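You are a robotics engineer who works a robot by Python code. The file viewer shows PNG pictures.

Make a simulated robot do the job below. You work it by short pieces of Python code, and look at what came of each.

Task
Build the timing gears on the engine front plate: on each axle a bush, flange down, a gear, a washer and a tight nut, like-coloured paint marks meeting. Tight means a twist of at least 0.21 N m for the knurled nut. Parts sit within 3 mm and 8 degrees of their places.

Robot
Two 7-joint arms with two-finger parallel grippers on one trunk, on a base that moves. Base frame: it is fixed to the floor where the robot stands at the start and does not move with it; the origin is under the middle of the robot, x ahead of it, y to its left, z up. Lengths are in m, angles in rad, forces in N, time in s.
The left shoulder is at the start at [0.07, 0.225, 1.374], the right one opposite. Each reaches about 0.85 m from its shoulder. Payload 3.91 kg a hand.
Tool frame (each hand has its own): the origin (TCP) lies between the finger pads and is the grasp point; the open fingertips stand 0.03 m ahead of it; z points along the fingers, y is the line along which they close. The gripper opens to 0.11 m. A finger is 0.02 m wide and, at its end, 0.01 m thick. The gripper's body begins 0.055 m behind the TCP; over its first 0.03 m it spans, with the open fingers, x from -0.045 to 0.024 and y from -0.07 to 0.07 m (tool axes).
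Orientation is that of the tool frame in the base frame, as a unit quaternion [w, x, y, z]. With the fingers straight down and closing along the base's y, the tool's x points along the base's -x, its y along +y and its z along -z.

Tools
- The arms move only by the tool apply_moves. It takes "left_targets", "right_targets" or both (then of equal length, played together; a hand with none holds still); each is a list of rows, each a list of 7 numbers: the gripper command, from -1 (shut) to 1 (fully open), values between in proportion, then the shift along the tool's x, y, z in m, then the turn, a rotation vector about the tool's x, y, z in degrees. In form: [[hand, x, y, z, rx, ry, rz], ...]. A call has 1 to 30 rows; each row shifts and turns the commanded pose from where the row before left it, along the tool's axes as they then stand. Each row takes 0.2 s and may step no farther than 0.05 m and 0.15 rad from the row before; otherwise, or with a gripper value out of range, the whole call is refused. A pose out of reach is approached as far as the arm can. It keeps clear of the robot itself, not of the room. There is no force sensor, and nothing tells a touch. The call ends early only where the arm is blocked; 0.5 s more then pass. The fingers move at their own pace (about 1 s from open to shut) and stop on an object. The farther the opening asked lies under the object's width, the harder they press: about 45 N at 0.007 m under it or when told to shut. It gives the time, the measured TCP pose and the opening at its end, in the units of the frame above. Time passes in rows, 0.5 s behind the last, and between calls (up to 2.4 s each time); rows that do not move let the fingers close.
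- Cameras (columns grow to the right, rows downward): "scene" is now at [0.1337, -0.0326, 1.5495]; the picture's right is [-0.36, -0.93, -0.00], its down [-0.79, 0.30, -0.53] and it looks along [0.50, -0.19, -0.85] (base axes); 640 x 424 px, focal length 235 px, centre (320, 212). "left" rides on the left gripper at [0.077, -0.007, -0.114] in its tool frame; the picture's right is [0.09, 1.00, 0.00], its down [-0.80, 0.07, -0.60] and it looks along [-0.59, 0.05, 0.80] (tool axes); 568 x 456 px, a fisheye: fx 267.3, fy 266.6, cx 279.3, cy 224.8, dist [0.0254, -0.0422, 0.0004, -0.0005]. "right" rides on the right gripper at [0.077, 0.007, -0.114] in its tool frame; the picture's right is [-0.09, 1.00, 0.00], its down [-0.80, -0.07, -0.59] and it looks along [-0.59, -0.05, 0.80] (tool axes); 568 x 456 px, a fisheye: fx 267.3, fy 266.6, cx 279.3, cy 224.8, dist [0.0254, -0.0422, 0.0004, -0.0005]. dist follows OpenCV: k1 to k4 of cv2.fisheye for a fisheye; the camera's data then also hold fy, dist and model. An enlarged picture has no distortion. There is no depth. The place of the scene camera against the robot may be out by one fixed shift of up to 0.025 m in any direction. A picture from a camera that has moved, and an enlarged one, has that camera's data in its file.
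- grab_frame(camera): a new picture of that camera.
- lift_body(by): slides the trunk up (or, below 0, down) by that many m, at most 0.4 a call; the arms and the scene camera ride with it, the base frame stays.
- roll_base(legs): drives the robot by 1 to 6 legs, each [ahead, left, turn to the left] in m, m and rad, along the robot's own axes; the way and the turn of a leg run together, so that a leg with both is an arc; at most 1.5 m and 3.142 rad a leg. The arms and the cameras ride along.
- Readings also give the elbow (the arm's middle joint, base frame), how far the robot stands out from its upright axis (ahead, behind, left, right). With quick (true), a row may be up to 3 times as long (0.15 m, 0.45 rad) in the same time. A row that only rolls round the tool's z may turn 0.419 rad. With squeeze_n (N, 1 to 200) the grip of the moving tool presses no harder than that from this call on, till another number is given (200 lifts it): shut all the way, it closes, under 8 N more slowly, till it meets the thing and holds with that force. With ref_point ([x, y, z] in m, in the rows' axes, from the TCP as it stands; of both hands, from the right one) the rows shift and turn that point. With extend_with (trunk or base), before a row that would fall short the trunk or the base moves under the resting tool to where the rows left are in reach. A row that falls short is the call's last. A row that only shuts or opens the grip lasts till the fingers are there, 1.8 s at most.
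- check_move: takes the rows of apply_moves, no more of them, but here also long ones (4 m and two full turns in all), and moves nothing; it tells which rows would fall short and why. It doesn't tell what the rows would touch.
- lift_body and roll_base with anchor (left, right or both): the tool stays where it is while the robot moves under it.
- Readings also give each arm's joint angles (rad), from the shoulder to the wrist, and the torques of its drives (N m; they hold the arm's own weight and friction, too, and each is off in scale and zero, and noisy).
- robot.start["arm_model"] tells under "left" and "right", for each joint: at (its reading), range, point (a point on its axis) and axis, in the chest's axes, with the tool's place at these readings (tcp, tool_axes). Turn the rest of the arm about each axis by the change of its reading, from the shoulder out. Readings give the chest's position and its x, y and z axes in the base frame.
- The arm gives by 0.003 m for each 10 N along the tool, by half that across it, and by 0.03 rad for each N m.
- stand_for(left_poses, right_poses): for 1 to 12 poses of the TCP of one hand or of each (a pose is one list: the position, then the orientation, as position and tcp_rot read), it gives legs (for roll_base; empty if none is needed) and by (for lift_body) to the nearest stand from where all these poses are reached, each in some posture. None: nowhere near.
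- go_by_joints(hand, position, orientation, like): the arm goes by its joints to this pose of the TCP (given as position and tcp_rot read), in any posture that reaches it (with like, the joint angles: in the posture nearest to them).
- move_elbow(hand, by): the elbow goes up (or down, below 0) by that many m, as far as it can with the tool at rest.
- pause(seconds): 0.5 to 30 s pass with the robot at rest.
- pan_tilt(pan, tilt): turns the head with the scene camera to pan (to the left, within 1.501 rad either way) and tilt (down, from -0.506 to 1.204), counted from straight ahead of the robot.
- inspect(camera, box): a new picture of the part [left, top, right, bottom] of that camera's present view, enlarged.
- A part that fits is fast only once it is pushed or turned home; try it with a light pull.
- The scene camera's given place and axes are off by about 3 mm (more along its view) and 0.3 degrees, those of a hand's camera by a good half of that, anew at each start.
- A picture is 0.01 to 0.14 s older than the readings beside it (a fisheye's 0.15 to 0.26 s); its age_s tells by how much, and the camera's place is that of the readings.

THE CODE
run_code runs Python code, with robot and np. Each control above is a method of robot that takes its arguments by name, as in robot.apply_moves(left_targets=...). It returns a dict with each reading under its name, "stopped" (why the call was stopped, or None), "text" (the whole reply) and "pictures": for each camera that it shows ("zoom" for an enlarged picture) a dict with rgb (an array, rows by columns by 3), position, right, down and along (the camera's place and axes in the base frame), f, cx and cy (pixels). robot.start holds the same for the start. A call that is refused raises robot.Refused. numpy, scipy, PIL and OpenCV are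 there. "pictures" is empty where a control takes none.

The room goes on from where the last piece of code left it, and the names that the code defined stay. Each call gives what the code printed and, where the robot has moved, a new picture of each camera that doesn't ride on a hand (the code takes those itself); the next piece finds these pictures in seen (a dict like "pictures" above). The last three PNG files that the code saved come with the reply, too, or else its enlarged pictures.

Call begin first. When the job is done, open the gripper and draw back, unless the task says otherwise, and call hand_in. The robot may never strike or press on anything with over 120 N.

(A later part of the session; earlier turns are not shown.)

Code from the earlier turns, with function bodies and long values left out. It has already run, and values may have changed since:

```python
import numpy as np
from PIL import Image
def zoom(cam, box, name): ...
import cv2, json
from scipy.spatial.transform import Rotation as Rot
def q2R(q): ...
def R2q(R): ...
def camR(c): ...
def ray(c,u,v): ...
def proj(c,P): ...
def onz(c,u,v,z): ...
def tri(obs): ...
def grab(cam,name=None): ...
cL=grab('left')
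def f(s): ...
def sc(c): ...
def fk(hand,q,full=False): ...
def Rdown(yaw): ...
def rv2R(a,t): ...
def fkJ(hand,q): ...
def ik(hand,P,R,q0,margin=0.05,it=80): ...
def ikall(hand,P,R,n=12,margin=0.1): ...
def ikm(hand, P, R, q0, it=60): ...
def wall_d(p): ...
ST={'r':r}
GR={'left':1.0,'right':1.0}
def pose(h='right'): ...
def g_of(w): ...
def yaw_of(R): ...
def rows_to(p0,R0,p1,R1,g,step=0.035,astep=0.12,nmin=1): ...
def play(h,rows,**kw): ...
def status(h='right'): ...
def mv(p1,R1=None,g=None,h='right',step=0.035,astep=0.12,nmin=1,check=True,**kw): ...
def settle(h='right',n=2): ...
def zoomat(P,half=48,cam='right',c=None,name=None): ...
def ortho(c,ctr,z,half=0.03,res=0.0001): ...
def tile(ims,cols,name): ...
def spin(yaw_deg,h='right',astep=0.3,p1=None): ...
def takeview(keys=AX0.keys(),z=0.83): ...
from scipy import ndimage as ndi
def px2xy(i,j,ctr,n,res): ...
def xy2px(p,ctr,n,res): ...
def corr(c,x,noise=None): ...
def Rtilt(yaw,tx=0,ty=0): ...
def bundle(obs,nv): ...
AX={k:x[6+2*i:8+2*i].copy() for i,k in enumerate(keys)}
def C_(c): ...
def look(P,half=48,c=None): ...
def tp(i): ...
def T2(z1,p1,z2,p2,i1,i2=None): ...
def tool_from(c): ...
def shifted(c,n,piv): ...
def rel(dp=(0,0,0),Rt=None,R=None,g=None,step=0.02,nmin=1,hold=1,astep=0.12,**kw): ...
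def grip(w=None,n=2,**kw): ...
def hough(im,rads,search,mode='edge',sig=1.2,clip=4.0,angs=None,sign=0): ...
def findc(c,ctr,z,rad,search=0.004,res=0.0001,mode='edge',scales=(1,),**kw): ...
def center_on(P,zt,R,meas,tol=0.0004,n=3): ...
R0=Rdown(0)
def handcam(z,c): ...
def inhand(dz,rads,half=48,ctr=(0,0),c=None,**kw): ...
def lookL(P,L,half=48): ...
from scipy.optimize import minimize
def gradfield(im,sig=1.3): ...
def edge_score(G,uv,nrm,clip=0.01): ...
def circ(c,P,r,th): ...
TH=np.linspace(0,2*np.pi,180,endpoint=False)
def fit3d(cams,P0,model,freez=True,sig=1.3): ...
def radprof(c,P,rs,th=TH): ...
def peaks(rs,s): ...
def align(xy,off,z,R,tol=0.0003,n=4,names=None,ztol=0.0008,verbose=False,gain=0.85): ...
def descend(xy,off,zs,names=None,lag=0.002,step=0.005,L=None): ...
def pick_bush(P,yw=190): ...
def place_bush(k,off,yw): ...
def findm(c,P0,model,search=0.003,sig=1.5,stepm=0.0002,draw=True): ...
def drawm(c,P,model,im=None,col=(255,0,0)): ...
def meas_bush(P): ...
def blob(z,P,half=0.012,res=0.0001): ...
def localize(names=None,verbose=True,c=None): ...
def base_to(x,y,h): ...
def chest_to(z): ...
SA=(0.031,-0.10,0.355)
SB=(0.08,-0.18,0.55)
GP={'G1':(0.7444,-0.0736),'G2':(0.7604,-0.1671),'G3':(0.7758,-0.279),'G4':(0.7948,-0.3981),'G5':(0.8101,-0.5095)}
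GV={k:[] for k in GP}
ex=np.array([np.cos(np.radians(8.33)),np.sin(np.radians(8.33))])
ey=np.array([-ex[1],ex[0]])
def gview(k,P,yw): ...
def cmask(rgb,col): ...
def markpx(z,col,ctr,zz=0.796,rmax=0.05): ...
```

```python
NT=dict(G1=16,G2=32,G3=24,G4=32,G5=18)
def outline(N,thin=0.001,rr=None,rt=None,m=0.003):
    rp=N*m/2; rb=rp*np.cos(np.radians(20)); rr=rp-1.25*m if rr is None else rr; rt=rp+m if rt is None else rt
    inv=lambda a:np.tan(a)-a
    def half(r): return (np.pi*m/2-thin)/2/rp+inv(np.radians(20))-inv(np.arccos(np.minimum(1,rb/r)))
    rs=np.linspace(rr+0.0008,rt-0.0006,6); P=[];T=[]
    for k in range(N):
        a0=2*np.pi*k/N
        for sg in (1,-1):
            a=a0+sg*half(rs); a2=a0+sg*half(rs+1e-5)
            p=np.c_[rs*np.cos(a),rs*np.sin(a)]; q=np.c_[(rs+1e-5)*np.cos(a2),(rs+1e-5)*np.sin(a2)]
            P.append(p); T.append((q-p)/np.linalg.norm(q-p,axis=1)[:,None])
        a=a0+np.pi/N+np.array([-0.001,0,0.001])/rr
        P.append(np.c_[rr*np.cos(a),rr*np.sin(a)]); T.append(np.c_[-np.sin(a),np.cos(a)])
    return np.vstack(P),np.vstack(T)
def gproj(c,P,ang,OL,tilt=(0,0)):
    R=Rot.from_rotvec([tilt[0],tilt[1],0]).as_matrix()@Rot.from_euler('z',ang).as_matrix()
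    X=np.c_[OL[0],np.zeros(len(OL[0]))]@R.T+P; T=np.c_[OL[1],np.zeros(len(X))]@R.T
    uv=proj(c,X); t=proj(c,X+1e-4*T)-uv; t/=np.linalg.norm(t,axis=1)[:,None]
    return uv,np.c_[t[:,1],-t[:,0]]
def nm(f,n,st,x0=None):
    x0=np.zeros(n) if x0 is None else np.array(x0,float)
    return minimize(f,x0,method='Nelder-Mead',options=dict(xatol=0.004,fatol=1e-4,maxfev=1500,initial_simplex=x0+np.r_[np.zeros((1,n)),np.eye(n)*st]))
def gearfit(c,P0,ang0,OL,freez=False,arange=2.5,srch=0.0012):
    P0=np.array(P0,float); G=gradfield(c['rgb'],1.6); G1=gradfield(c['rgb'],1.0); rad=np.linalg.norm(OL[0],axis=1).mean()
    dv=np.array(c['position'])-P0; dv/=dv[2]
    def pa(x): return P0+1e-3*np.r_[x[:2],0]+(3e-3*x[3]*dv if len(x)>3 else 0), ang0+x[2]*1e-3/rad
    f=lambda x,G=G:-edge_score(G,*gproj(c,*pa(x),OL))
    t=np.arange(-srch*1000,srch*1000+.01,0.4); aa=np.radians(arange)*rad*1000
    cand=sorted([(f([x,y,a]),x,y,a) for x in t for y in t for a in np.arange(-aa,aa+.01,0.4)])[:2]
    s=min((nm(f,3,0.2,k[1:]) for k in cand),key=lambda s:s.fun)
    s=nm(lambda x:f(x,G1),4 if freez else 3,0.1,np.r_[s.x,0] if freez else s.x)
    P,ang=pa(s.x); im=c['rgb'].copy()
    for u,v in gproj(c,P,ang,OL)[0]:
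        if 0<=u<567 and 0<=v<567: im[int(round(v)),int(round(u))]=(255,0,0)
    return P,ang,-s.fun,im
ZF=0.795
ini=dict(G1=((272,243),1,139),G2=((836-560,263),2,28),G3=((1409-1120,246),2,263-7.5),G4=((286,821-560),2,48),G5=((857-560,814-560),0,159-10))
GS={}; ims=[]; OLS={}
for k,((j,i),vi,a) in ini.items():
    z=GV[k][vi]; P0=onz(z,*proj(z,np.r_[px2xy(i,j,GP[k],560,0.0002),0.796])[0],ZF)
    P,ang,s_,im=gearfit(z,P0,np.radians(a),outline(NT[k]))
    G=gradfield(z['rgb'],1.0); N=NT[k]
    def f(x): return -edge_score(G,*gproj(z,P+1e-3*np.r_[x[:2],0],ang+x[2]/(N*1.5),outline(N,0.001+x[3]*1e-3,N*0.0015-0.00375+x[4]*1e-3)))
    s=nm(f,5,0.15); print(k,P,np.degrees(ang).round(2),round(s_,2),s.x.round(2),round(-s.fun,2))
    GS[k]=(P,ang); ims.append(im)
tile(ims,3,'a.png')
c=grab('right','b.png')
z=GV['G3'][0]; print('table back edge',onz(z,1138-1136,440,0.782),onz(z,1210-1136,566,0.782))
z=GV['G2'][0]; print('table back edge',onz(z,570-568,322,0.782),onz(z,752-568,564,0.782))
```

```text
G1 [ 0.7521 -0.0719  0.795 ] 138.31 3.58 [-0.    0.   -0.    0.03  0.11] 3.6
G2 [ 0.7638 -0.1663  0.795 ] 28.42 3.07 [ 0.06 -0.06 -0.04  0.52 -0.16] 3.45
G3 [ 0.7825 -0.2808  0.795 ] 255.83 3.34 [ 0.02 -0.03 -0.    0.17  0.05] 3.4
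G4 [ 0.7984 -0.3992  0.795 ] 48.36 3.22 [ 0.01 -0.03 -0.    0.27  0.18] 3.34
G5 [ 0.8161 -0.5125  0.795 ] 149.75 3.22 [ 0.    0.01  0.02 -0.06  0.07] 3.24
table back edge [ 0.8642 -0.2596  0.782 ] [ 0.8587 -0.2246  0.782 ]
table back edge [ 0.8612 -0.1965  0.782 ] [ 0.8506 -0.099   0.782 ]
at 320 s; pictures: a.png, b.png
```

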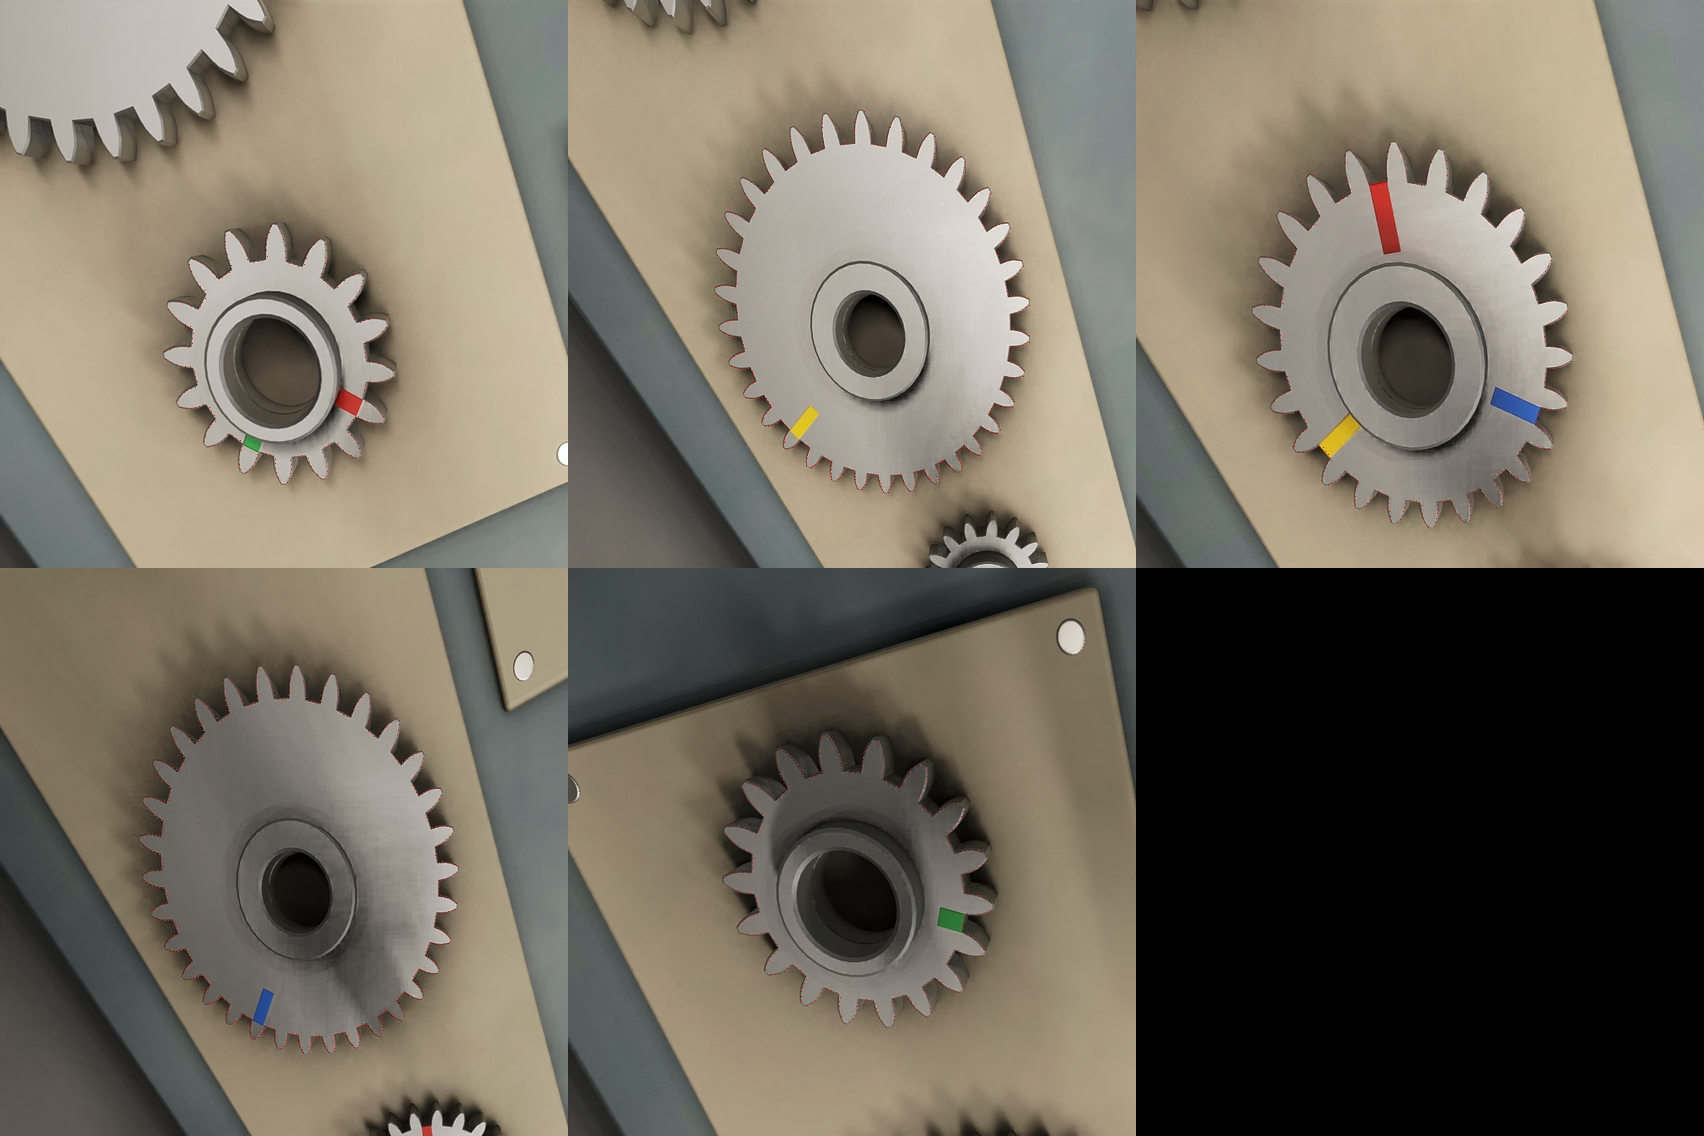

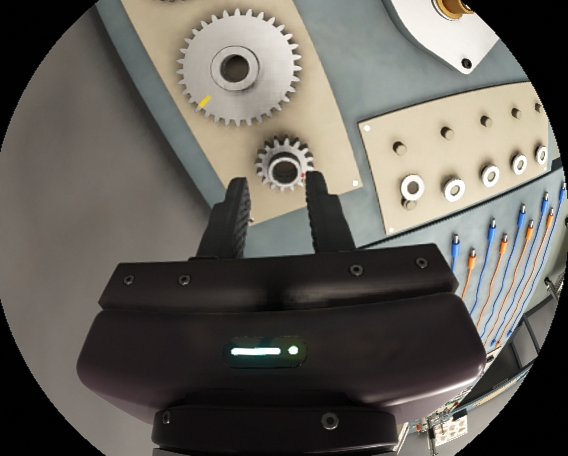

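```python
s0=sc(robot.start['pictures']['scene'])
P,e=tri([(s0,148,197),(cL,449,262)]); print('poster corner',P,e,'along ex',P[:2]@ex,'table edge',np.array([0.8642,-0.2596])@ex,'gears',[round(float(GS[k][0][:2]@ex),4) for k in GS])
print('right wall (floor line) ey',np.array([0.4511,-0.6769])@ey,np.array([-0.0473,-0.7583])@ey,'G5',GS['G5'][0][:2]@ey,'table right edge',np.array([0.4513,-0.6671])@ey)
def outline_k(k): return outline(NT[k],{16:0.001,18:0.001,24:0.0011,32:0.0012}[NT[k]])
OLS={k:outline_k(k) for k in NT}
for k in GS:
    o=[];zz=[]
    for z in GV[k]:
        P,ang,s_,im=gearfit(z,GS[k][0],GS[k][1],OLS[k],freez=True,arange=0.5,srch=0.0024); zz.append((P.round(4).tolist(),round(float(np.degrees(ang)),2),round(float(s_),1)))
    print(k,zz)
```

```text
poster corner [0.8205 0.3484 0.8795] [0.0049 0.0049] along ex 0.8623123570627782 table edge 0.8174733822120311 gears [0.7338, 0.7316, 0.7336, 0.7322, 0.7332]
right wall (floor line) ey -0.7351115462848447 -0.7434474329097149 G5 -0.6253375001717462 table right edge -0.7254439104707182
G1 [([0.7508, -0.0717, 0.7953], 138.49, 3.1), ([0.7522, -0.0719, 0.7948], 138.31, 3.6), ([0.7518, -0.0727, 0.7946], 138.03, 2.6)]
G2 [([0.7647, -0.1647, 0.7953], 28.48, 2.9), ([0.7659, -0.1675, 0.7963], 28.21, 2.4), ([0.764, -0.1664, 0.7937], 28.35, 3.5)]
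G3 [([0.7829, -0.2802, 0.7955], 255.83, 3.0), ([0.7817, -0.2804, 0.7954], 255.49, 2.2), ([0.7826, -0.2809, 0.7949], 255.83, 3.4)]
G4 [([0.7997, -0.3988, 0.7951], 48.3, 3.2), ([0.7993, -0.3977, 0.7957], 48.32, 2.4), ([0.7984, -0.3992, 0.7954], 48.36, 3.3)]
G5 [([0.8161, -0.5125, 0.7948], 149.73, 3.2), ([0.8149, -0.5113, 0.796], 149.96, 2.7)]
at 320 s; pictures: none, as the robot has not moved
```

```python
for k,vi,ro in [('G3',1,0.0172),('G1',2,0.0137)]:
    z=GV[k][vi]; P,ang,s_,im=gearfit(z,GS[k][0],GS[k][1],OLS[k],arange=0.5,srch=0.002); G=gradfield(z['rgb'],1.0)
    dzs=np.arange(0.010,0.02,0.0002); rs=np.arange(0.0095,0.0185,0.00005)
    S=np.array([[edge_score(G,*circ(z,P+[0,0,d],r_,TH)) for r_ in rs] for d in dzs])
    for lo,hi in [(0.0095,0.012),(0.013,0.0185)]:
        m=(rs>=lo)&(rs<hi); i,j=np.unravel_index((S*m).argmax(),S.shape); print(k,'dz',dzs[i].round(4),'r',rs[j].round(5),S[i,j].round(2))
HALF=dict(G1=62,G5=66,G3=85,G2=108,G4=108)
def meas_gear(k):
    def m(c):
        z=look(GS[k][0],HALF[k]-10,c=c); P,ang,s_,im=gearfit(z,GS[k][0],GS[k][1],OLS[k],arange=0.3,srch=0.0024); ST['im']=im
        print('  gear',P,np.degrees(ang).round(2),round(s_,2)); return P
    return m
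def hover_gear(k,yw,w):
    R=Rdown(np.radians(yw)); P=GS[k][0]; GR['right']=g_of(w)
    assert mv([*(P[:2]-0.06*ex),0.92]); spin(yw); assert mv([*P[:2],0.90],R); assert mv([*P[:2],0.855],R,step=0.02); settle()
    Q=center_on(P,0.850,R,meas_gear(k),tol=0.001,n=1)
    Q=center_on(P,0.828,R,meas_gear(k),tol=0.0007,n=3); status()
hover_gear('G3',110,0.056)
Image.fromarray(ST['im']).save('a.png'); grab('right','b.png')
```

```text
G3 dz 0.0126 r 0.0104 3.0
G3 dz 0.0124 r 0.01805 2.71
G1 dz 0.0122 r 0.01045 3.1
G1 dz 0.0122 r 0.01455 2.73
  gear [ 0.7799 -0.2794  0.795 ] 255.8 3.31
  off [-1.56  1.85 -6.88]
  gear [ 0.7811 -0.281   0.795 ] 255.42 1.63
  off [ -0.58  -1.13 -22.23]
  gear [ 0.7806 -0.279   0.795 ] 255.72 2.54
  off [ 0.11  0.22 -0.42]
right p [ 0.7809 -0.2806  0.8285] yaw 110.5 tilt [-0.0006 -0.0044] w 0.056 q [ 1.64  0.85 -2.19  1.06 -1.08  0.3   0.46] el [ 0.545 -0.408  1.215] tq [16.46, -1.67, 5.31, -2.4, 0.08, -0.09, 0.17] chest [ 0.082 -0.177  1.208]
at 328 s; pictures: scene, a.png, b.png
```

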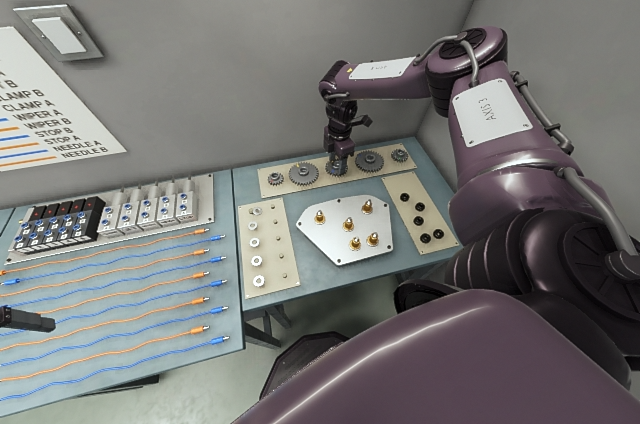

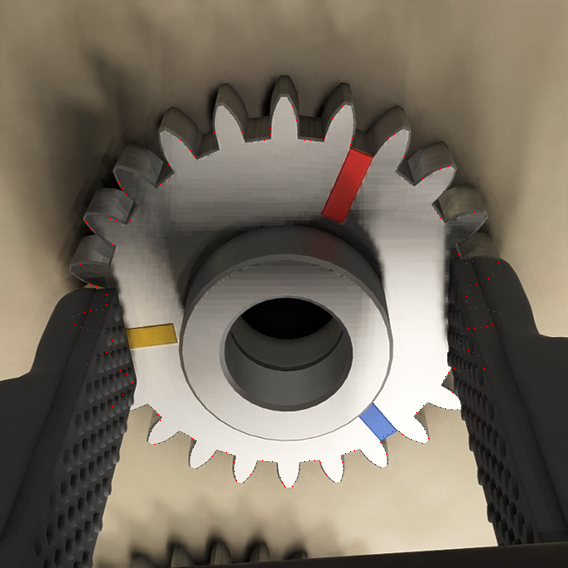

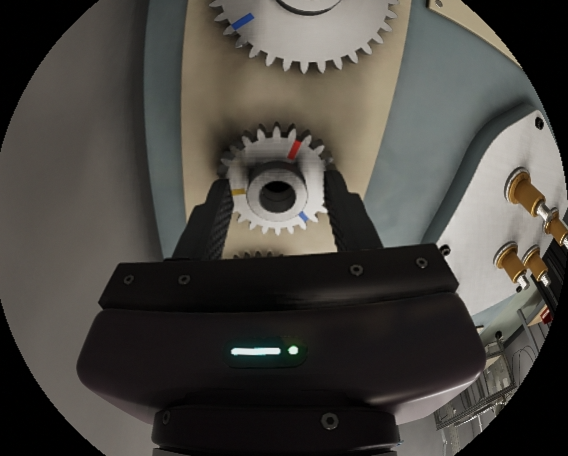

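```python
GH={}
def gear_inhand(k,ang_t=None,P0=None,first=False):
    """angle of tooth 0 in the hand frame (yaw 0), centre in tool coordinates"""
    c=grab('right'); p,R=tool_from(c); z=look(p+R@[0,0,0.032],HALF[k]-10,c=c); hz=handcam(z,c)
    if P0 is None: P0,ang_t=GH[k]
    P,ang,s_,im=gearfit(hz,R0@P0,ang_t,OLS[k],freez=True,arange=1.5 if first else 0.3,srch=0.002 if first else 0.0004)
    Pt=R0.T@P; print('  inhand',(Pt*1000).round(2),'ang %.2f'%np.degrees(ang),round(s_,2)); ST['im']=im; ST['hz']=hz
    if first: GH[k]=(Pt,ang)
    return Pt,ang
def lift_gear(k,wexp):
    w=grip(None,3,squeeze_n=45); print('  width',w)
    assert abs(w-wexp)<0.003
    p,R=pose(); dz=p[2]-ZF; a=GS[k][1]-yaw_of(R)
    rel([0,0,0.012],step=0.004,hold=0); rel([0,0,0.05],step=0.017,hold=2); status()
    return gear_inhand(k,a,np.array([0,0,dz]),first=True)
rel([0,0,-0.001],hold=2); status()
lift_gear('G3',0.036)
Image.fromarray(ST['im']).save('a.png')
```

```text
right p [ 0.7809 -0.2806  0.8284] yaw 110.4 tilt [ 0.0021 -0.0039] w 0.0558 q [ 1.64  0.85 -2.19  1.06 -1.08  0.3   0.46] el [ 0.545 -0.408  1.215] tq [16.61, -1.68, 5.49, -1.36, 0.33, -0.06, 0.14] chest [ 0.082 -0.176  1.209]
  width 0.0356
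right p [ 0.7807 -0.2802  0.8888] yaw 110.5 tilt [-0.0023 -0.0033] w 0.0356 q [ 1.78  0.9  -2.17  1.14 -1.23  0.29  0.44] el [ 0.537 -0.424  1.241] tq [18.12, -3.67, 6.95, -2.58, 0.11, 0.0, 0.11] chest [ 0.083 -0.176  1.209]
  inhand [-0.43 -0.25 32.91] ang 145.43 2.18
at 332 s; pictures: scene, a.png
```

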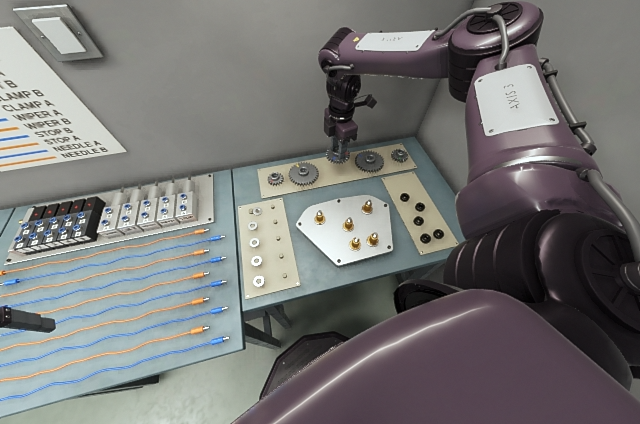

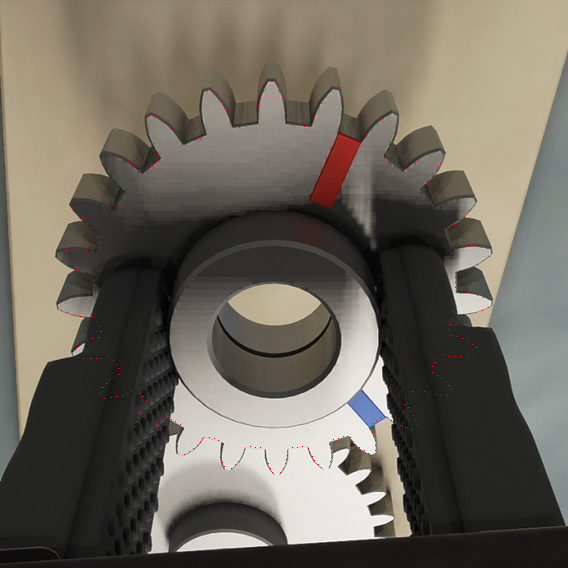

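```python
def dirn(a,b): d=AX[b]-AX[a]; return np.degrees(np.arctan2(d[1],d[0]))
def to_A():
    assert mv([0.70,-0.25,0.94]); chest_to(1.268); assert base_to(*SA)
def to_B():
    p,_=pose(); assert mv([p[0],p[1],0.99]); assert mv([0.60,-0.28,0.99]); assert base_to(*SB); chest_to(1.21)
def align(xy,off,z,R,tol=0.0004,n=5,names=None,ztol=0.001,verbose=False,gain=0.6,ytol=0.25):
    for i in range(n+1):
        L=localize(names,verbose=verbose); Pp=L['p']+L['R']@off
        d=np.r_[np.array(xy)-Pp[:2],z-L['p'][2]]; rv=Rot.from_matrix(R@L['R'].T).as_rotvec()
        print('  k',L['k'],'err',(d*1000).round(2),'tilt',(L['R'][:2,2]*1000).round(1),'yaw %.2f'%np.degrees(yaw_of(L['R'])))
        big=np.linalg.norm(rv[:2])>0.006 or abs(np.degrees(rv[2]))>ytol
        if (np.linalg.norm(d[:2])<tol and abs(d[2])<ztol and not big) or i==n: break
        if np.linalg.norm(d)<0.002: d=d*gain
        Rn=None
        if big:
            Rn=Rot.from_rotvec(rv*0.8).as_matrix()@L['R']; d=d+np.r_[((L['R']-Rn)@off)[:2],0]
        rel(d,Rn,L['R'],step=0.012,hold=2)
    return L
def descend(xy,off,zs,names=None,lag=0.002,step=0.005,L=None,gain=0.5,zfree=None):
    for z in zs:
        if L is None: L=localize(names,verbose=False)
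        Pp=L['p']+L['R']@off; g_=gain if (zfree is None or L['p'][2]>zfree) else 0
        d=np.r_[np.clip(g_*(np.array(xy)-Pp[:2]),-0.0008,0.0008),z-L['p'][2]]
        if not rel(d,None,L['R'],step=step,hold=2): return None
        L=localize(names,verbose=False); Pp=L['p']+L['R']@off; ST['L']=L
        print('  z %.4f (aim %.4f) k %d err'%(L['p'][2],z,L['k']),((np.array(xy)-Pp[:2])*1000).round(2),'tilt',(L['R'][:2,2]*1000).round(1),'yaw %.2f'%np.degrees(yaw_of(L['R'])),'tq',ST['r']['right_joint torques'],'w',ST['r']['right_gripper_width'])
        if L['p'][2]-z>lag: print('  LAG'); return None
    return L
BOFF={'S2':(0.21,0.31),'S1':(0.35,0.23),'C':(-0.3,0.13),'LR':(0.26,0.32),'LL':(-0.2,-0.07)}
BC={k:AX[k]+0.7e-3*np.array(BOFF[k]) for k in AX}
to_A(); status()
yw=(dirn('C','S1')-7.5-np.degrees(GH['G3'][1]))%360; print('yaw',yw)
spin(yw,astep=0.2); R=Rdown(np.radians(yw)); mv([*AX['C'],0.93],R); mv([*AX['C'],0.90],R,step=0.015); settle()
Pt,a=gear_inhand('G3'); off=Pt+[0,0,0.0105]
L=align(BC['C'],off,0.895,R); status()
grab('right','a.png')
```

```text
base [0.0328, -0.1045, 0.35] None
right p [ 0.6261 -0.2943  0.9996] yaw 99.1 tilt [0.0056 0.0004] w 0.0356 q [ 1.94  1.07 -2.08  1.59 -1.38  0.17  0.68] el [ 0.402 -0.477  1.316] tq [15.78, -4.67, 8.71, -1.32, 0.07, 0.03, 0.08] chest [ 0.035 -0.102  1.268]
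yaw 35.42317031298546
  inhand [ 0.2  -0.23 31.88] ang 145.12 2.1
  k 7 err [ 1.41  0.8  -4.32] tilt [-0.9  0.5] yaw 35.52
  k 7 err [-0.28 -0.43 -0.25] tilt [-2.6  0.8] yaw 35.55
  k 7 err [-0.39 -0.23 -0.34] tilt [-2.3  1. ] yaw 35.51
  k 7 err [-0.31 -0.19 -0.31] tilt [-2.4  1. ] yaw 35.51
right p [ 0.5437 -0.2799  0.8948] yaw 35.5 tilt [-0.0044  0.0007] w 0.0356 q [ 1.74  1.15 -2.15  1.84 -1.14 -0.04  1.96] el [ 0.392 -0.495  1.28 ] tq [13.61, -2.37, 8.08, 0.78, 0.02, -0.02, 0.12] chest [ 0.035 -0.102  1.27 ]
at 343 s; pictures: scene, a.png
```

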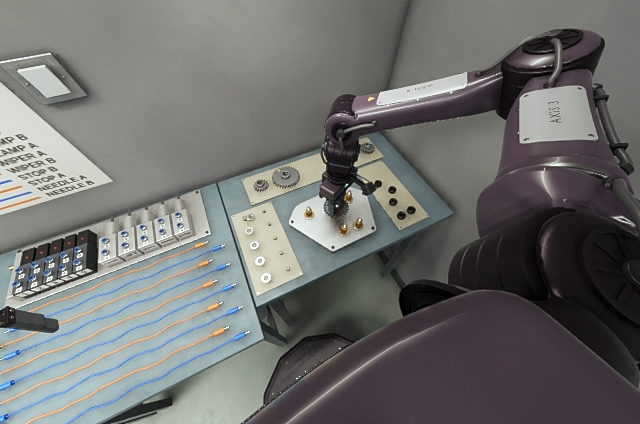

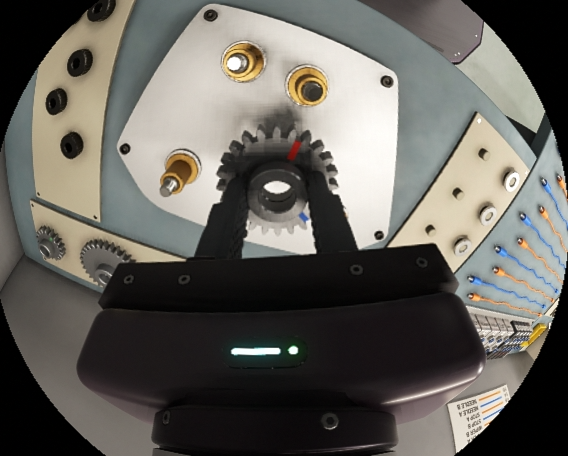

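```python
off=np.array([-0.0003,-0.00024,0.0433])
L=descend(BC['C'],off,[0.886,0.879,0.8745,0.870,0.862,0.854,0.850],L=L,zfree=0.877)
gear_inhand('G3'); Image.fromarray(ST['im']).save('a.png')
```

```text
z 0.8859 (aim 0.8860) k 8 err [ 0.38 -0.28] tilt [-1.8  1.1] yaw 35.51 tq [14.08, -1.67, 8.08, 1.05, -0.06, 0.0, 0.12] w 0.0356
  z 0.8789 (aim 0.8790) k 7 err [0.14 0.38] tilt [-1.6 -0.2] yaw 35.52 tq [14.26, -1.48, 7.94, 1.11, -0.01, 0.0, 0.14] w 0.0356
  z 0.8747 (aim 0.8745) k 7 err [ 0.08 -0.31] tilt [-1.6  2.1] yaw 35.54 tq [13.52, -1.9, 7.9, 1.09, 0.06, -0.05, 0.14] w 0.0356
  z 0.8703 (aim 0.8700) k 7 err [-0.28 -0.17] tilt [-0.8  0.2] yaw 35.54 tq [13.72, -1.09, 7.47, 1.51, -0.16, 0.04, 0.15] w 0.0356
  z 0.8617 (aim 0.8620) k 6 err [-0.21 -0.26] tilt [0.8 2. ] yaw 35.53 tq [12.88, -0.79, 6.75, 1.86, -0.58, 0.35, 0.15] w 0.0356
  z 0.8543 (aim 0.8540) k 5 err [-0.42 -0.03] tilt [1.2 1.8] yaw 35.49 tq [12.07, -0.37, 6.23, 1.95, -0.62, 0.28, 0.16] w 0.0356
  z 0.8498 (aim 0.8500) k 5 err [-0.26 -0.02] tilt [-2.5  1.3] yaw 35.55 tq [13.5, -0.93, 6.61, 1.2, -0.71, 0.06, 0.14] w 0.0356
  inhand [ 0.36 -0.21 31.62] ang 145.13 2.13
at 349 s; pictures: scene, a.png
```

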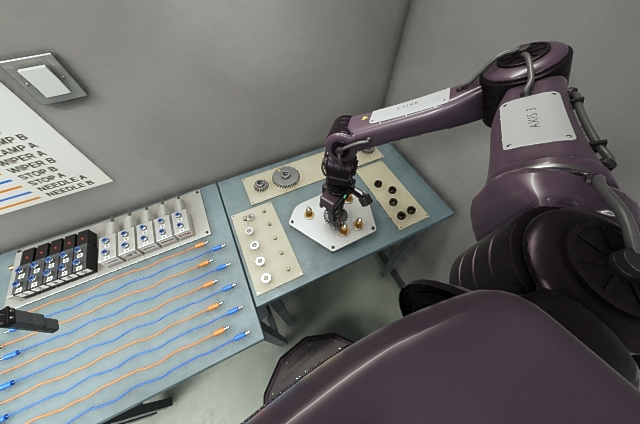

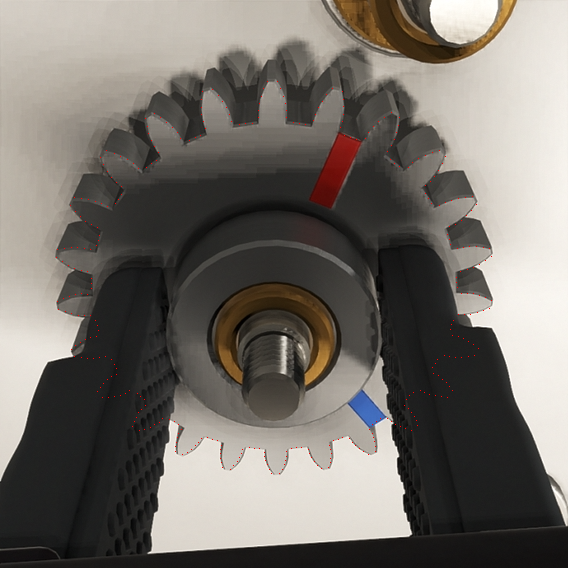

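```python
L=descend(BC['C'],off,[0.848],L=L,zfree=0.877)
grip(0.048,2); rel([0,0,0.05],step=0.012,hold=2)
PL={}; WHERE={}
ZG=0.816
def meas_placed(k,ang0,L=None,freez=True,ar=2.0):
    if L is None: L=localize(verbose=False)
    z=lookL([*AX[WHERE[k]],ZG],L,HALF[k]-15)
    P,ang,s_,im=gearfit(z,[*AX[WHERE[k]],ZG],ang0,OLS[k],freez=freez,arange=ar,srch=0.0008)
    print('  ',k,'on',WHERE[k],'off',((P[:2]-AX[WHERE[k]])*1000).round(2),'z %.4f ang %.2f'%(P[2],np.degrees(ang)),round(s_,2),'k',L['k'])
    return P,ang,s_,im,z
WHERE['G3']='C'
o=[];ims=[]
for yw_,dxy in [(40,(0,0)),(160,(-0.03,0.01)),(280,(0,0))]:
    spin(yw_); mv([*(AX['C']+dxy),0.91],Rdown(np.radians(yw_))); settle()
    P,ang,s_,im,z=meas_placed('G3',np.radians(180.8)); o.append((z,*proj(z,P)[0])); ims.append(im)
print(tri(o)); PL['G3']=ang
tile(ims,3,'a.png')
```

```text
z 0.8494 (aim 0.8480) k 6 err [-0.28  0.05] tilt [-2.7  0.4] yaw 35.56 tq [12.31, -1.01, 5.73, 1.05, -0.51, 0.11, 0.11] w 0.0356
   G3 on C off [0.17 0.16] z 0.8164 ang 181.02 3.08 k 7
   G3 on C off [-1.12  0.01] z 0.8165 ang 181.17 3.24 k 8
   G3 on C off [-0.7  -1.52] z 0.8163 ang 181.04 2.62 k 5
(array([ 0.543 , -0.2798,  0.8191]), array([0.    , 0.0001, 0.0001]))
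at 361 s; pictures: scene, a.png
```

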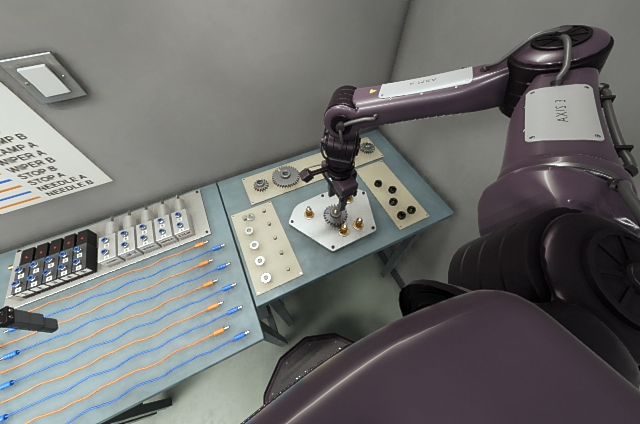

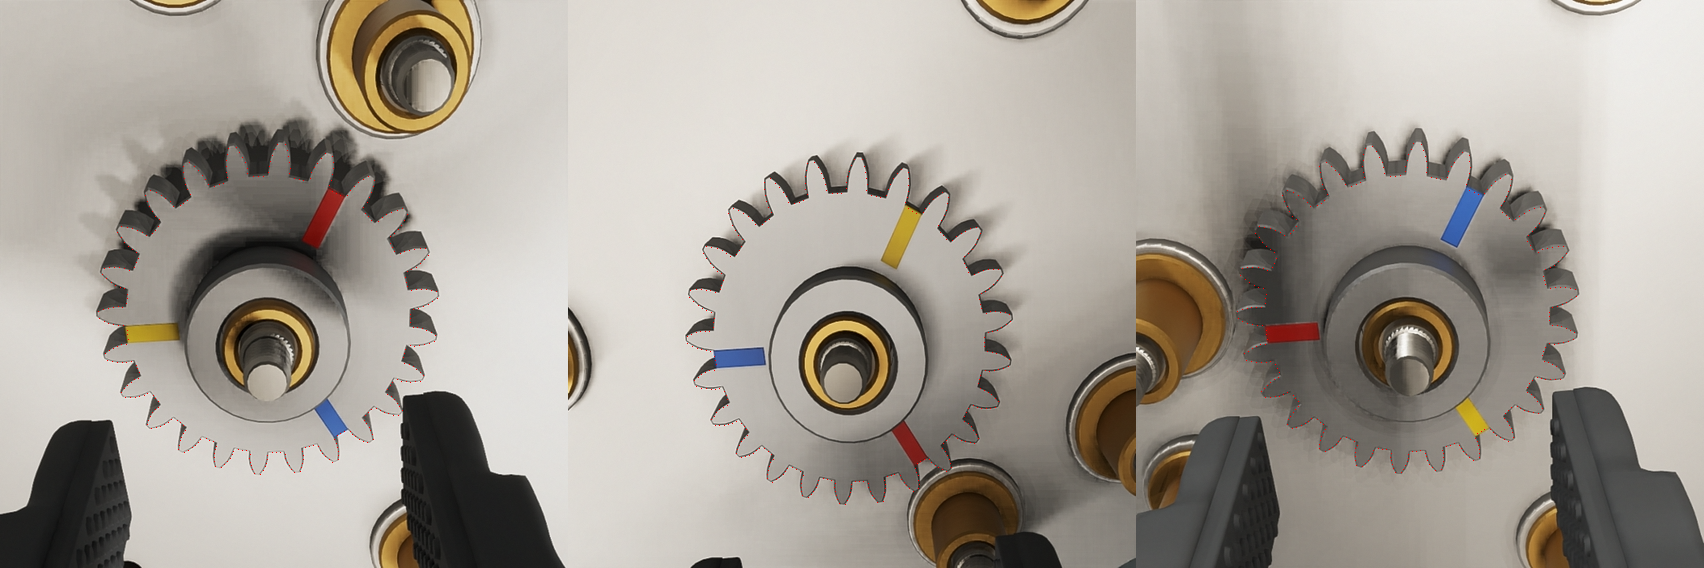

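```python
Pc=tri(o)[0]
for (z,u,v) in o:
    G=gradfield(z['rgb'],1.0)
    def f(x):
        OL=outline(24,0.0011+x[3]*1e-3,0.03225+x[4]*1e-3,m=0.003); OL=(OL[0]*(1+x[5]/36),OL[1])
        return -edge_score(G,*gproj(z,Pc+1e-3*np.r_[x[:2],0],PL['G3']+x[2]/36,OL))
    s=nm(f,6,0.15,[0,0,0,0,0,-0.45]); print(s.x.round(2),-s.fun)
z=o[1][0]; im=ortho(z,Pc[:2]+0.035*np.array([np.cos(-0.3),np.sin(-0.3)]),Pc[2],0.012,0.00004); Image.fromarray(im).save('a.png')
hub=[]
for (z,u,v) in o:
    Q,s_,im=findm(z,[*Pc[:2],0.832],[(0.0172,0,TH),(0.0109,0,TH)],search=0.001); hub.append((z,*proj(z,Q)[0])); 
Ph,e=tri(hub); print(Ph,e); rs=np.arange(0.0085,0.019,0.00003)
for (z,u,v) in hub: print(peaks(rs,radprof(z,Ph,rs)))
```

```text
[ 0.01 -0.05  0.02 -0.04 -0.   -0.45] 3.091333612831757
[ 0.11  0.1  -0.   -0.32  0.27 -0.71] 3.3493972521170563
[-0.06 -0.05  0.01 -0.07  0.17 -0.58] 2.6462437745156473
[ 0.543  -0.2799  0.8312] [0.     0.0001 0.0001]
[(9.58, 2.0), (9.91, 2.1), (10.33, 2.5), (11.08, 3.7), (17.17, 3.0), (17.86, 3.2)]
[(9.07, 2.7), (9.55, 3.3), (11.08, 4.4), (17.23, 3.9), (17.56, 2.6), (17.86, 3.1)]
[(9.37, 1.7), (9.79, 2.7), (10.27, 2.5), (11.08, 3.4), (17.2, 2.3), (17.89, 2.4)]
at 361 s; pictures: a.png
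```

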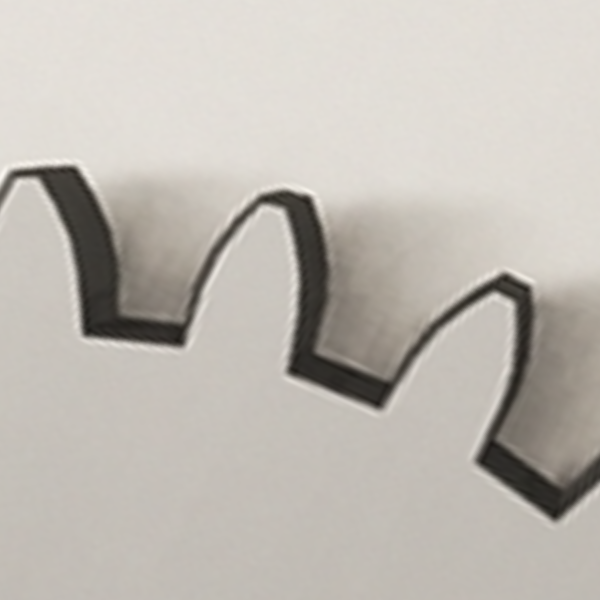

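```python
OLS={k:(outline_k(k)[0]*0.987,outline_k(k)[1]) for k in NT}; ZF=0.7978; ZG=0.8191
for k in ['G1','G2','G4','G5']:
    Ps=[gearfit(z,[*GS[k][0][:2],ZF],GS[k][1],OLS[k],arange=0.3,srch=0.0028)[0] for z in GV[k]]
    print(k,np.array(Ps)[:,:2].round(4).tolist()); GS[k]=(np.mean(Ps,0),GS[k][1])
PC={'G3':Pc}
def hover_gear(k,yw,w):
    R=Rdown(np.radians(yw)); P=GS[k][0]; GR['right']=g_of(w)
    assert mv([*(P[:2]-0.07*ex),0.92]); spin(yw); assert mv([*P[:2],0.90],R); assert mv([*P[:2],0.85],R,step=0.02); settle()
    Q=center_on(P,0.836,R,meas_gear(k),tol=0.001,n=1)
    Q=center_on(P,0.8305,R,meas_gear(k),tol=0.0006,n=3); status()
spin(200); to_B()
hover_gear('G1',290,0.05)
Image.fromarray(ST['im']).save('a.png'); grab('right','b.png')
```

```text
G1 [[0.75, -0.0723], [0.7516, -0.0721], [0.7504, -0.0731]]
G2 [[0.764, -0.1653], [0.7652, -0.1677], [0.7634, -0.1663]]
G4 [[0.799, -0.3993], [0.7984, -0.3979], [0.798, -0.3992]]
G5 [[0.8154, -0.513], [0.8142, -0.5114]]
base [0.0755, -0.1763, 0.547] None
  gear [ 0.7516 -0.0728  0.7978] 138.24 2.11
  off [  1.17   1.47 -14.1 ]
  gear [ 0.7515 -0.0724  0.7978] 138.5 2.09
  off [-0.53 -1.15 -6.42]
  gear [ 0.7511 -0.0717  0.7978] 138.31 1.44
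  off [-0.92  1.59  0.68]
  gear [ 0.7512 -0.0738  0.7978] 138.18 2.17
  off [ 1.34 -1.88 -0.62]
right p [ 0.7508 -0.0722  0.8305] yaw -69.8 tilt [ 0.0005 -0.0028] w 0.0506 q [ 1.61  0.34 -2.24  0.84 -1.07  0.44 -2.35] el [ 0.544 -0.258  1.204] tq [21.47, -0.49, 4.62, -2.78, 0.13, -0.1, 0.12] chest [ 0.082 -0.176  1.205]
at 377 s; pictures: scene, a.png, b.png
```

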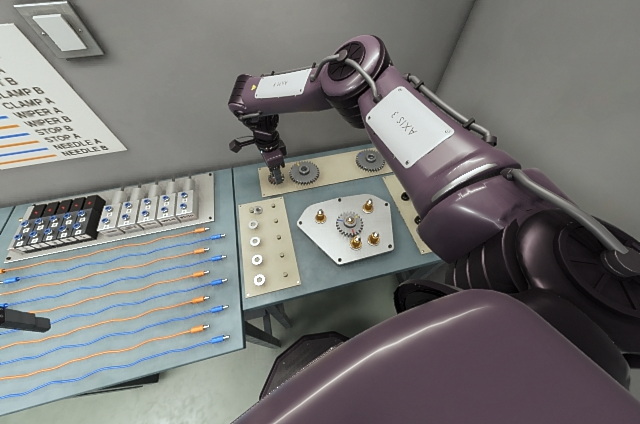

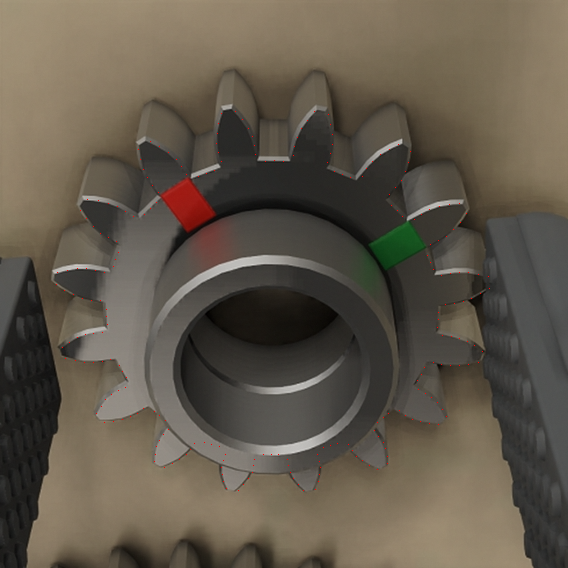

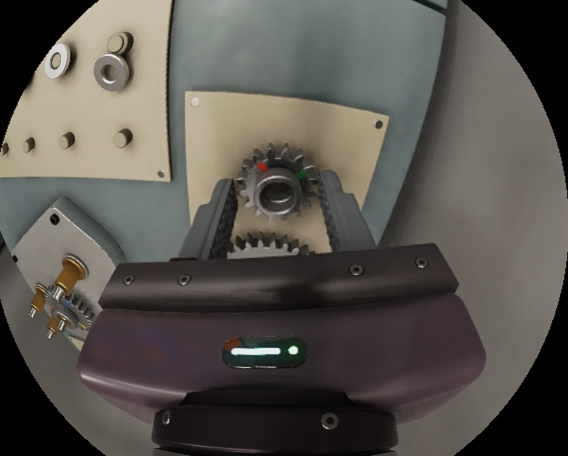

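```python
def gearfit(c,P0,ang0,OL,freez=False,arange=2.5,srch=0.0012):
    P0=np.array(P0,float); G=gradfield(c['rgb'],1.8); G1=gradfield(c['rgb'],1.1); rad=np.linalg.norm(OL[0],axis=1).mean()
    dv=np.array(c['position'])-P0; dv/=dv[2]
    def pa(x): return P0+1e-3*np.r_[x[:2],0]+(3e-3*x[3]*dv if len(x)>3 else 0), ang0+x[2]*1e-3/rad
    f=lambda x,G=G:-edge_score(G,*gproj(c,*pa(x),OL))
    uv,nr=gproj(c,P0,ang0,OL); D=[gproj(c,*pa(e),OL)[0]-uv for e in np.eye(3)]
    t=np.arange(-srch*1000,srch*1000+.01,0.25); aa=np.radians(arange)*rad*1000; ta=np.arange(-int(aa/0.25)-1,int(aa/0.25)+1.1)*0.25
    X=np.array([a.ravel() for a in np.meshgrid(t,t,ta)]).T; U=uv[None]+np.einsum('nk,kpc->npc',X,np.array(D)); s=0
    gi=[g[0] for g in G]; gj=[g[1] for g in G]
    a=ndi.map_coordinates(sum(gj)/3,[U[...,1],U[...,0]],order=1); b=ndi.map_coordinates(sum(gi)/3,[U[...,1],U[...,0]],order=1)
    s=np.arcsinh(np.maximum(np.abs(a*nr[:,0]+b*nr[:,1])-np.abs(-a*nr[:,1]+b*nr[:,0]),0)/0.01).mean(1)
    s=min((nm(lambda x:f(x,G1),3,0.12,X[k]) for k in np.argsort(-s)[:4]),key=lambda s:s.fun)
    if freez: s=nm(lambda x:f(x,G1),4,0.15,np.r_[s.x,0])
    P,ang=pa(s.x); im=c['rgb'].copy()
    for u,v in gproj(c,P,ang,OL)[0]:
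        if 0<=u<566 and 0<=v<566: im[int(round(v)),int(round(u))]=(255,0,0)
    return P,ang,-s.fun,im
def hub_inhand(k,dz):
    ro=0.0172 if NT[k]>20 else 0.0137
    Q,s_,im=findm(ST['hz'],[0,0,-(dz-0.0121)],[(ro,0,TH),(0.01108,0,TH)],search=0.0025); print('  hub',(R0.T@Q*1000).round(2),round(s_,2)); return R0.T@Q
Pt,a=lift_gear('G1',0.029); hub_inhand('G1',Pt[2]); ims=[ST['im']]
def want_angle(k,ax,mate,mark_deg):
    """direction (deg) in which gear k's mark must point; mark_deg: mate's mark relative to its tooth 0"""
    th=PL[mate]+np.radians(mark_deg); Pg=PC[mate][:2]+NT[mate]*0.0015*np.array([np.cos(th),np.sin(th)]); d=Pg-BC[ax]
    return np.degrees(np.arctan2(d[1],d[0]))
PL['G3']=np.radians(181.08)
to_A()
wa=want_angle('G1','S1','G3',7.5); yw=(wa-np.degrees(a))%360; print('want',wa,'yaw',yw)
spin(yw,astep=0.2); R=Rdown(np.radians(yw)); mv([*AX['S1'],0.93],R); mv([*AX['S1'],0.90],R,step=0.015); settle()
Pt,a=gear_inhand('G1'); hub_inhand('G1',Pt[2]); ims.append(ST['im'])
P,ang,s_,im,z=meas_placed('G3',PL['G3'],freez=False); ims.append(im)
status(); tile(ims,3,'a.png'); grab('right','b.png')
```

```text
width 0.0283
right p [ 0.7506 -0.0726  0.8919] yaw -69.8 tilt [0. 0.] w 0.0283 q [ 1.74  0.39 -2.22  0.95 -1.17  0.46 -2.35] el [ 0.546 -0.272  1.244] tq [21.36, -1.37, 4.92, -3.48, 0.05, 0.08, 0.08] chest [ 0.082 -0.176  1.205]
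  inhand [ 0.5  -0.01 32.02] ang 208.18 1.76
  hub [-0.02 -0.14 19.92] 2.32
base [0.0319, -0.099, 0.354] None
want 6.948277119092672 yaw 158.76405933159242
  inhand [-0.12 -0.24 33.5 ] ang 208.07 1.9
  hub [-0.95 -0.06 21.4 ] 2.19
   G3 on C off [-0.62 -0.5 ] z 0.8191 ang 181.46 3.21 k 6
right p [ 0.4859 -0.2893  0.8995] yaw 158.7 tilt [0.0043 0.0012] w 0.0283 q [ 1.79  1.32 -2.19  2.08 -1.18 -0.15 -0.13] el [ 0.362 -0.526  1.273] tq [9.76, -3.2, 6.86, 1.58, 0.02, -0.04, 0.11] chest [ 0.036 -0.101  1.266]
at 392 s; pictures: scene, a.png, b.png
```

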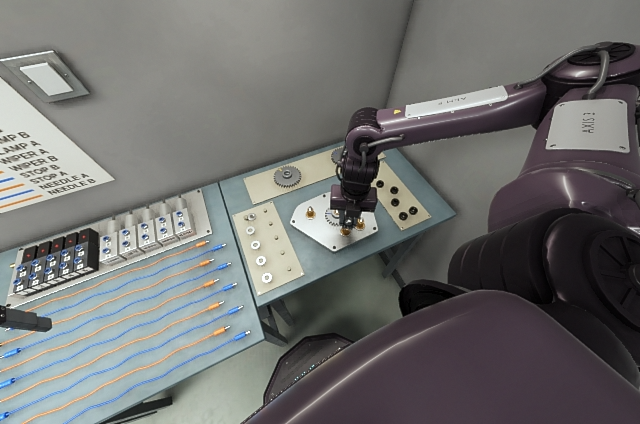

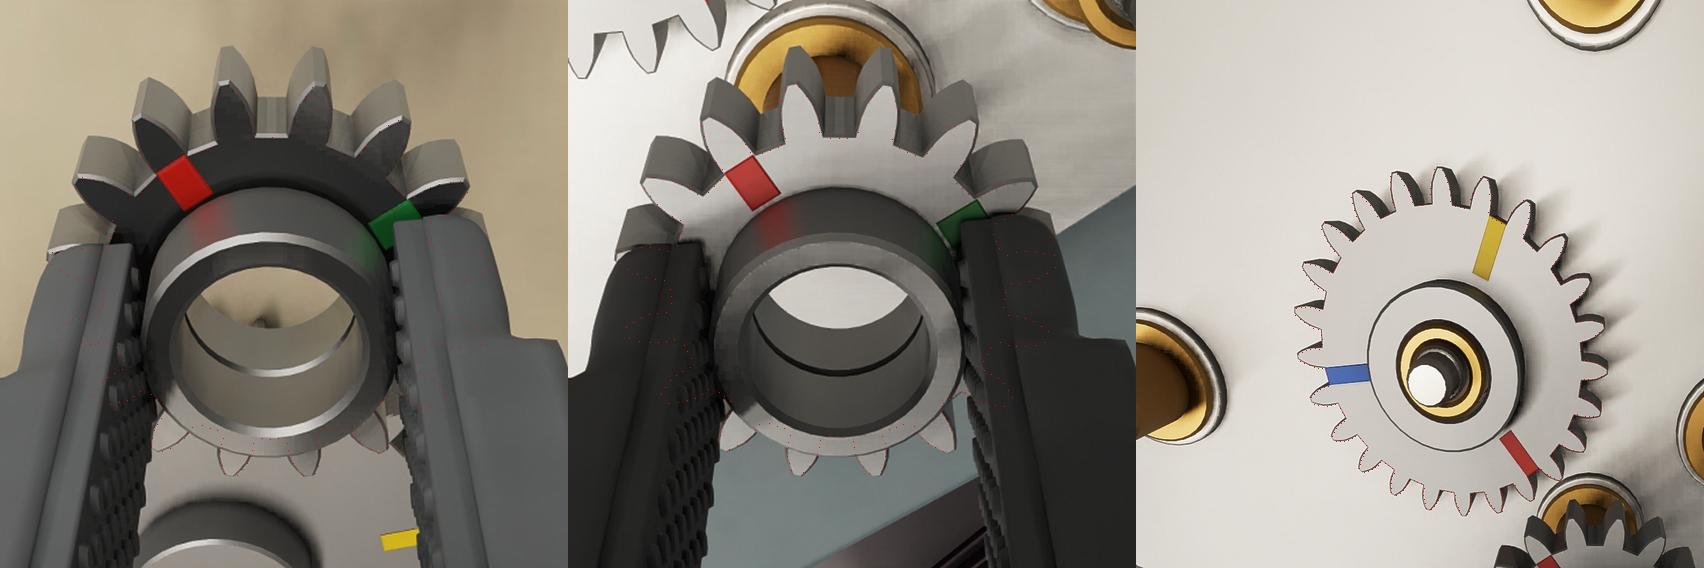

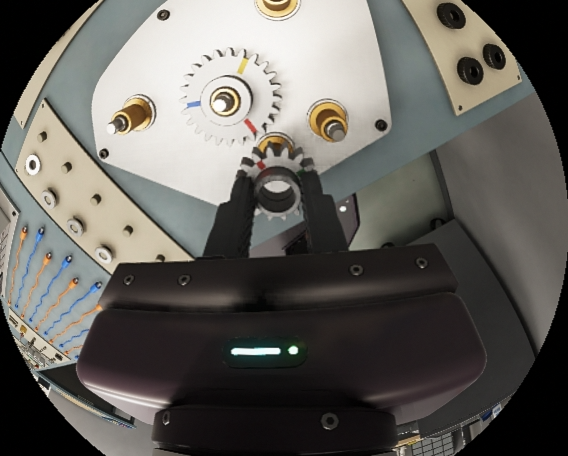

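```python
PL['G3']=np.radians(181.3); wa=want_angle('G1','S1','G3',7.5); yw=(wa-208.12)%360; print(wa,yw); R=Rdown(np.radians(yw))
off=np.array([-0.0001,-0.00012,0.0457])
L=align(BC['S1'],off,0.897,R)
L=descend(BC['S1'],off,[0.888,0.881,0.876,0.871,0.867],L=L,zfree=0.879)
def meshview(a,b,L,half=40):
    ra=NT[[k for k in WHERE if WHERE[k]==a][0]]*0.0015; d=AX[b]-AX[a]; P=AX[a]+d/np.linalg.norm(d)*ra
    return lookL([*P,0.825],L,half),P
z,Pm=meshview('C','S1',ST['L']); Image.fromarray(z['rgb']).save('a.png')
Pt,a=gear_inhand('G1'); print('red tooth at',(np.degrees(a+yaw_of(ST['L']['R'])))%360)
P,ang,s_,im,z=meas_placed('G3',PL['G3'],L=ST['L'],freez=False)
```

```text
6.601273123175981 158.48127312317598
  k 6 err [ 0.62  2.24 -2.46] tilt [3.3 1.8] yaw 158.69
  k 6 err [-0.1  -0.54  0.27] tilt [ 3.3 -0. ] yaw 158.70
  k 6 err [-0.27 -0.57  0.04] tilt [3.4 0.1] yaw 158.68
  k 6 err [ 0.01 -0.02  0.24] tilt [3.1 0. ] yaw 158.68
  z 0.8878 (aim 0.8880) k 6 err [0.33 0.32] tilt [3.1 1.4] yaw 158.69 tq [9.75, -2.81, 6.9, 1.43, 0.11, -0.03, 0.18] w 0.0283
  z 0.8812 (aim 0.8810) k 7 err [-0.41 -0.21] tilt [4.3 0.5] yaw 158.71 tq [9.96, -2.7, 6.7, 1.59, 0.06, 0.01, 0.13] w 0.0283
  z 0.8760 (aim 0.8760) k 7 err [0.25 0.1 ] tilt [ 3.2 -0.2] yaw 158.66 tq [10.66, -1.62, 6.86, 2.04, 0.03, -0.08, 0.13] w 0.0283
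  z 0.8711 (aim 0.8710) k 6 err [0.39 0.42] tilt [4.  0.8] yaw 158.66 tq [10.53, -1.52, 6.69, 2.17, -0.01, -0.09, 0.1] w 0.0283
  z 0.8670 (aim 0.8670) k 7 err [0.94 0.49] tilt [4.2 0.5] yaw 158.70 tq [10.84, -1.25, 6.74, 2.21, 0.05, -0.05, 0.12] w 0.0283
  inhand [ 0.36 -0.06 32.36] ang 208.26 1.86
red tooth at 6.951958011954957
   G3 on C off [-0.41 -0.46] z 0.8191 ang 181.04 3.25 k 7
at 398 s; pictures: scene, a.png
```

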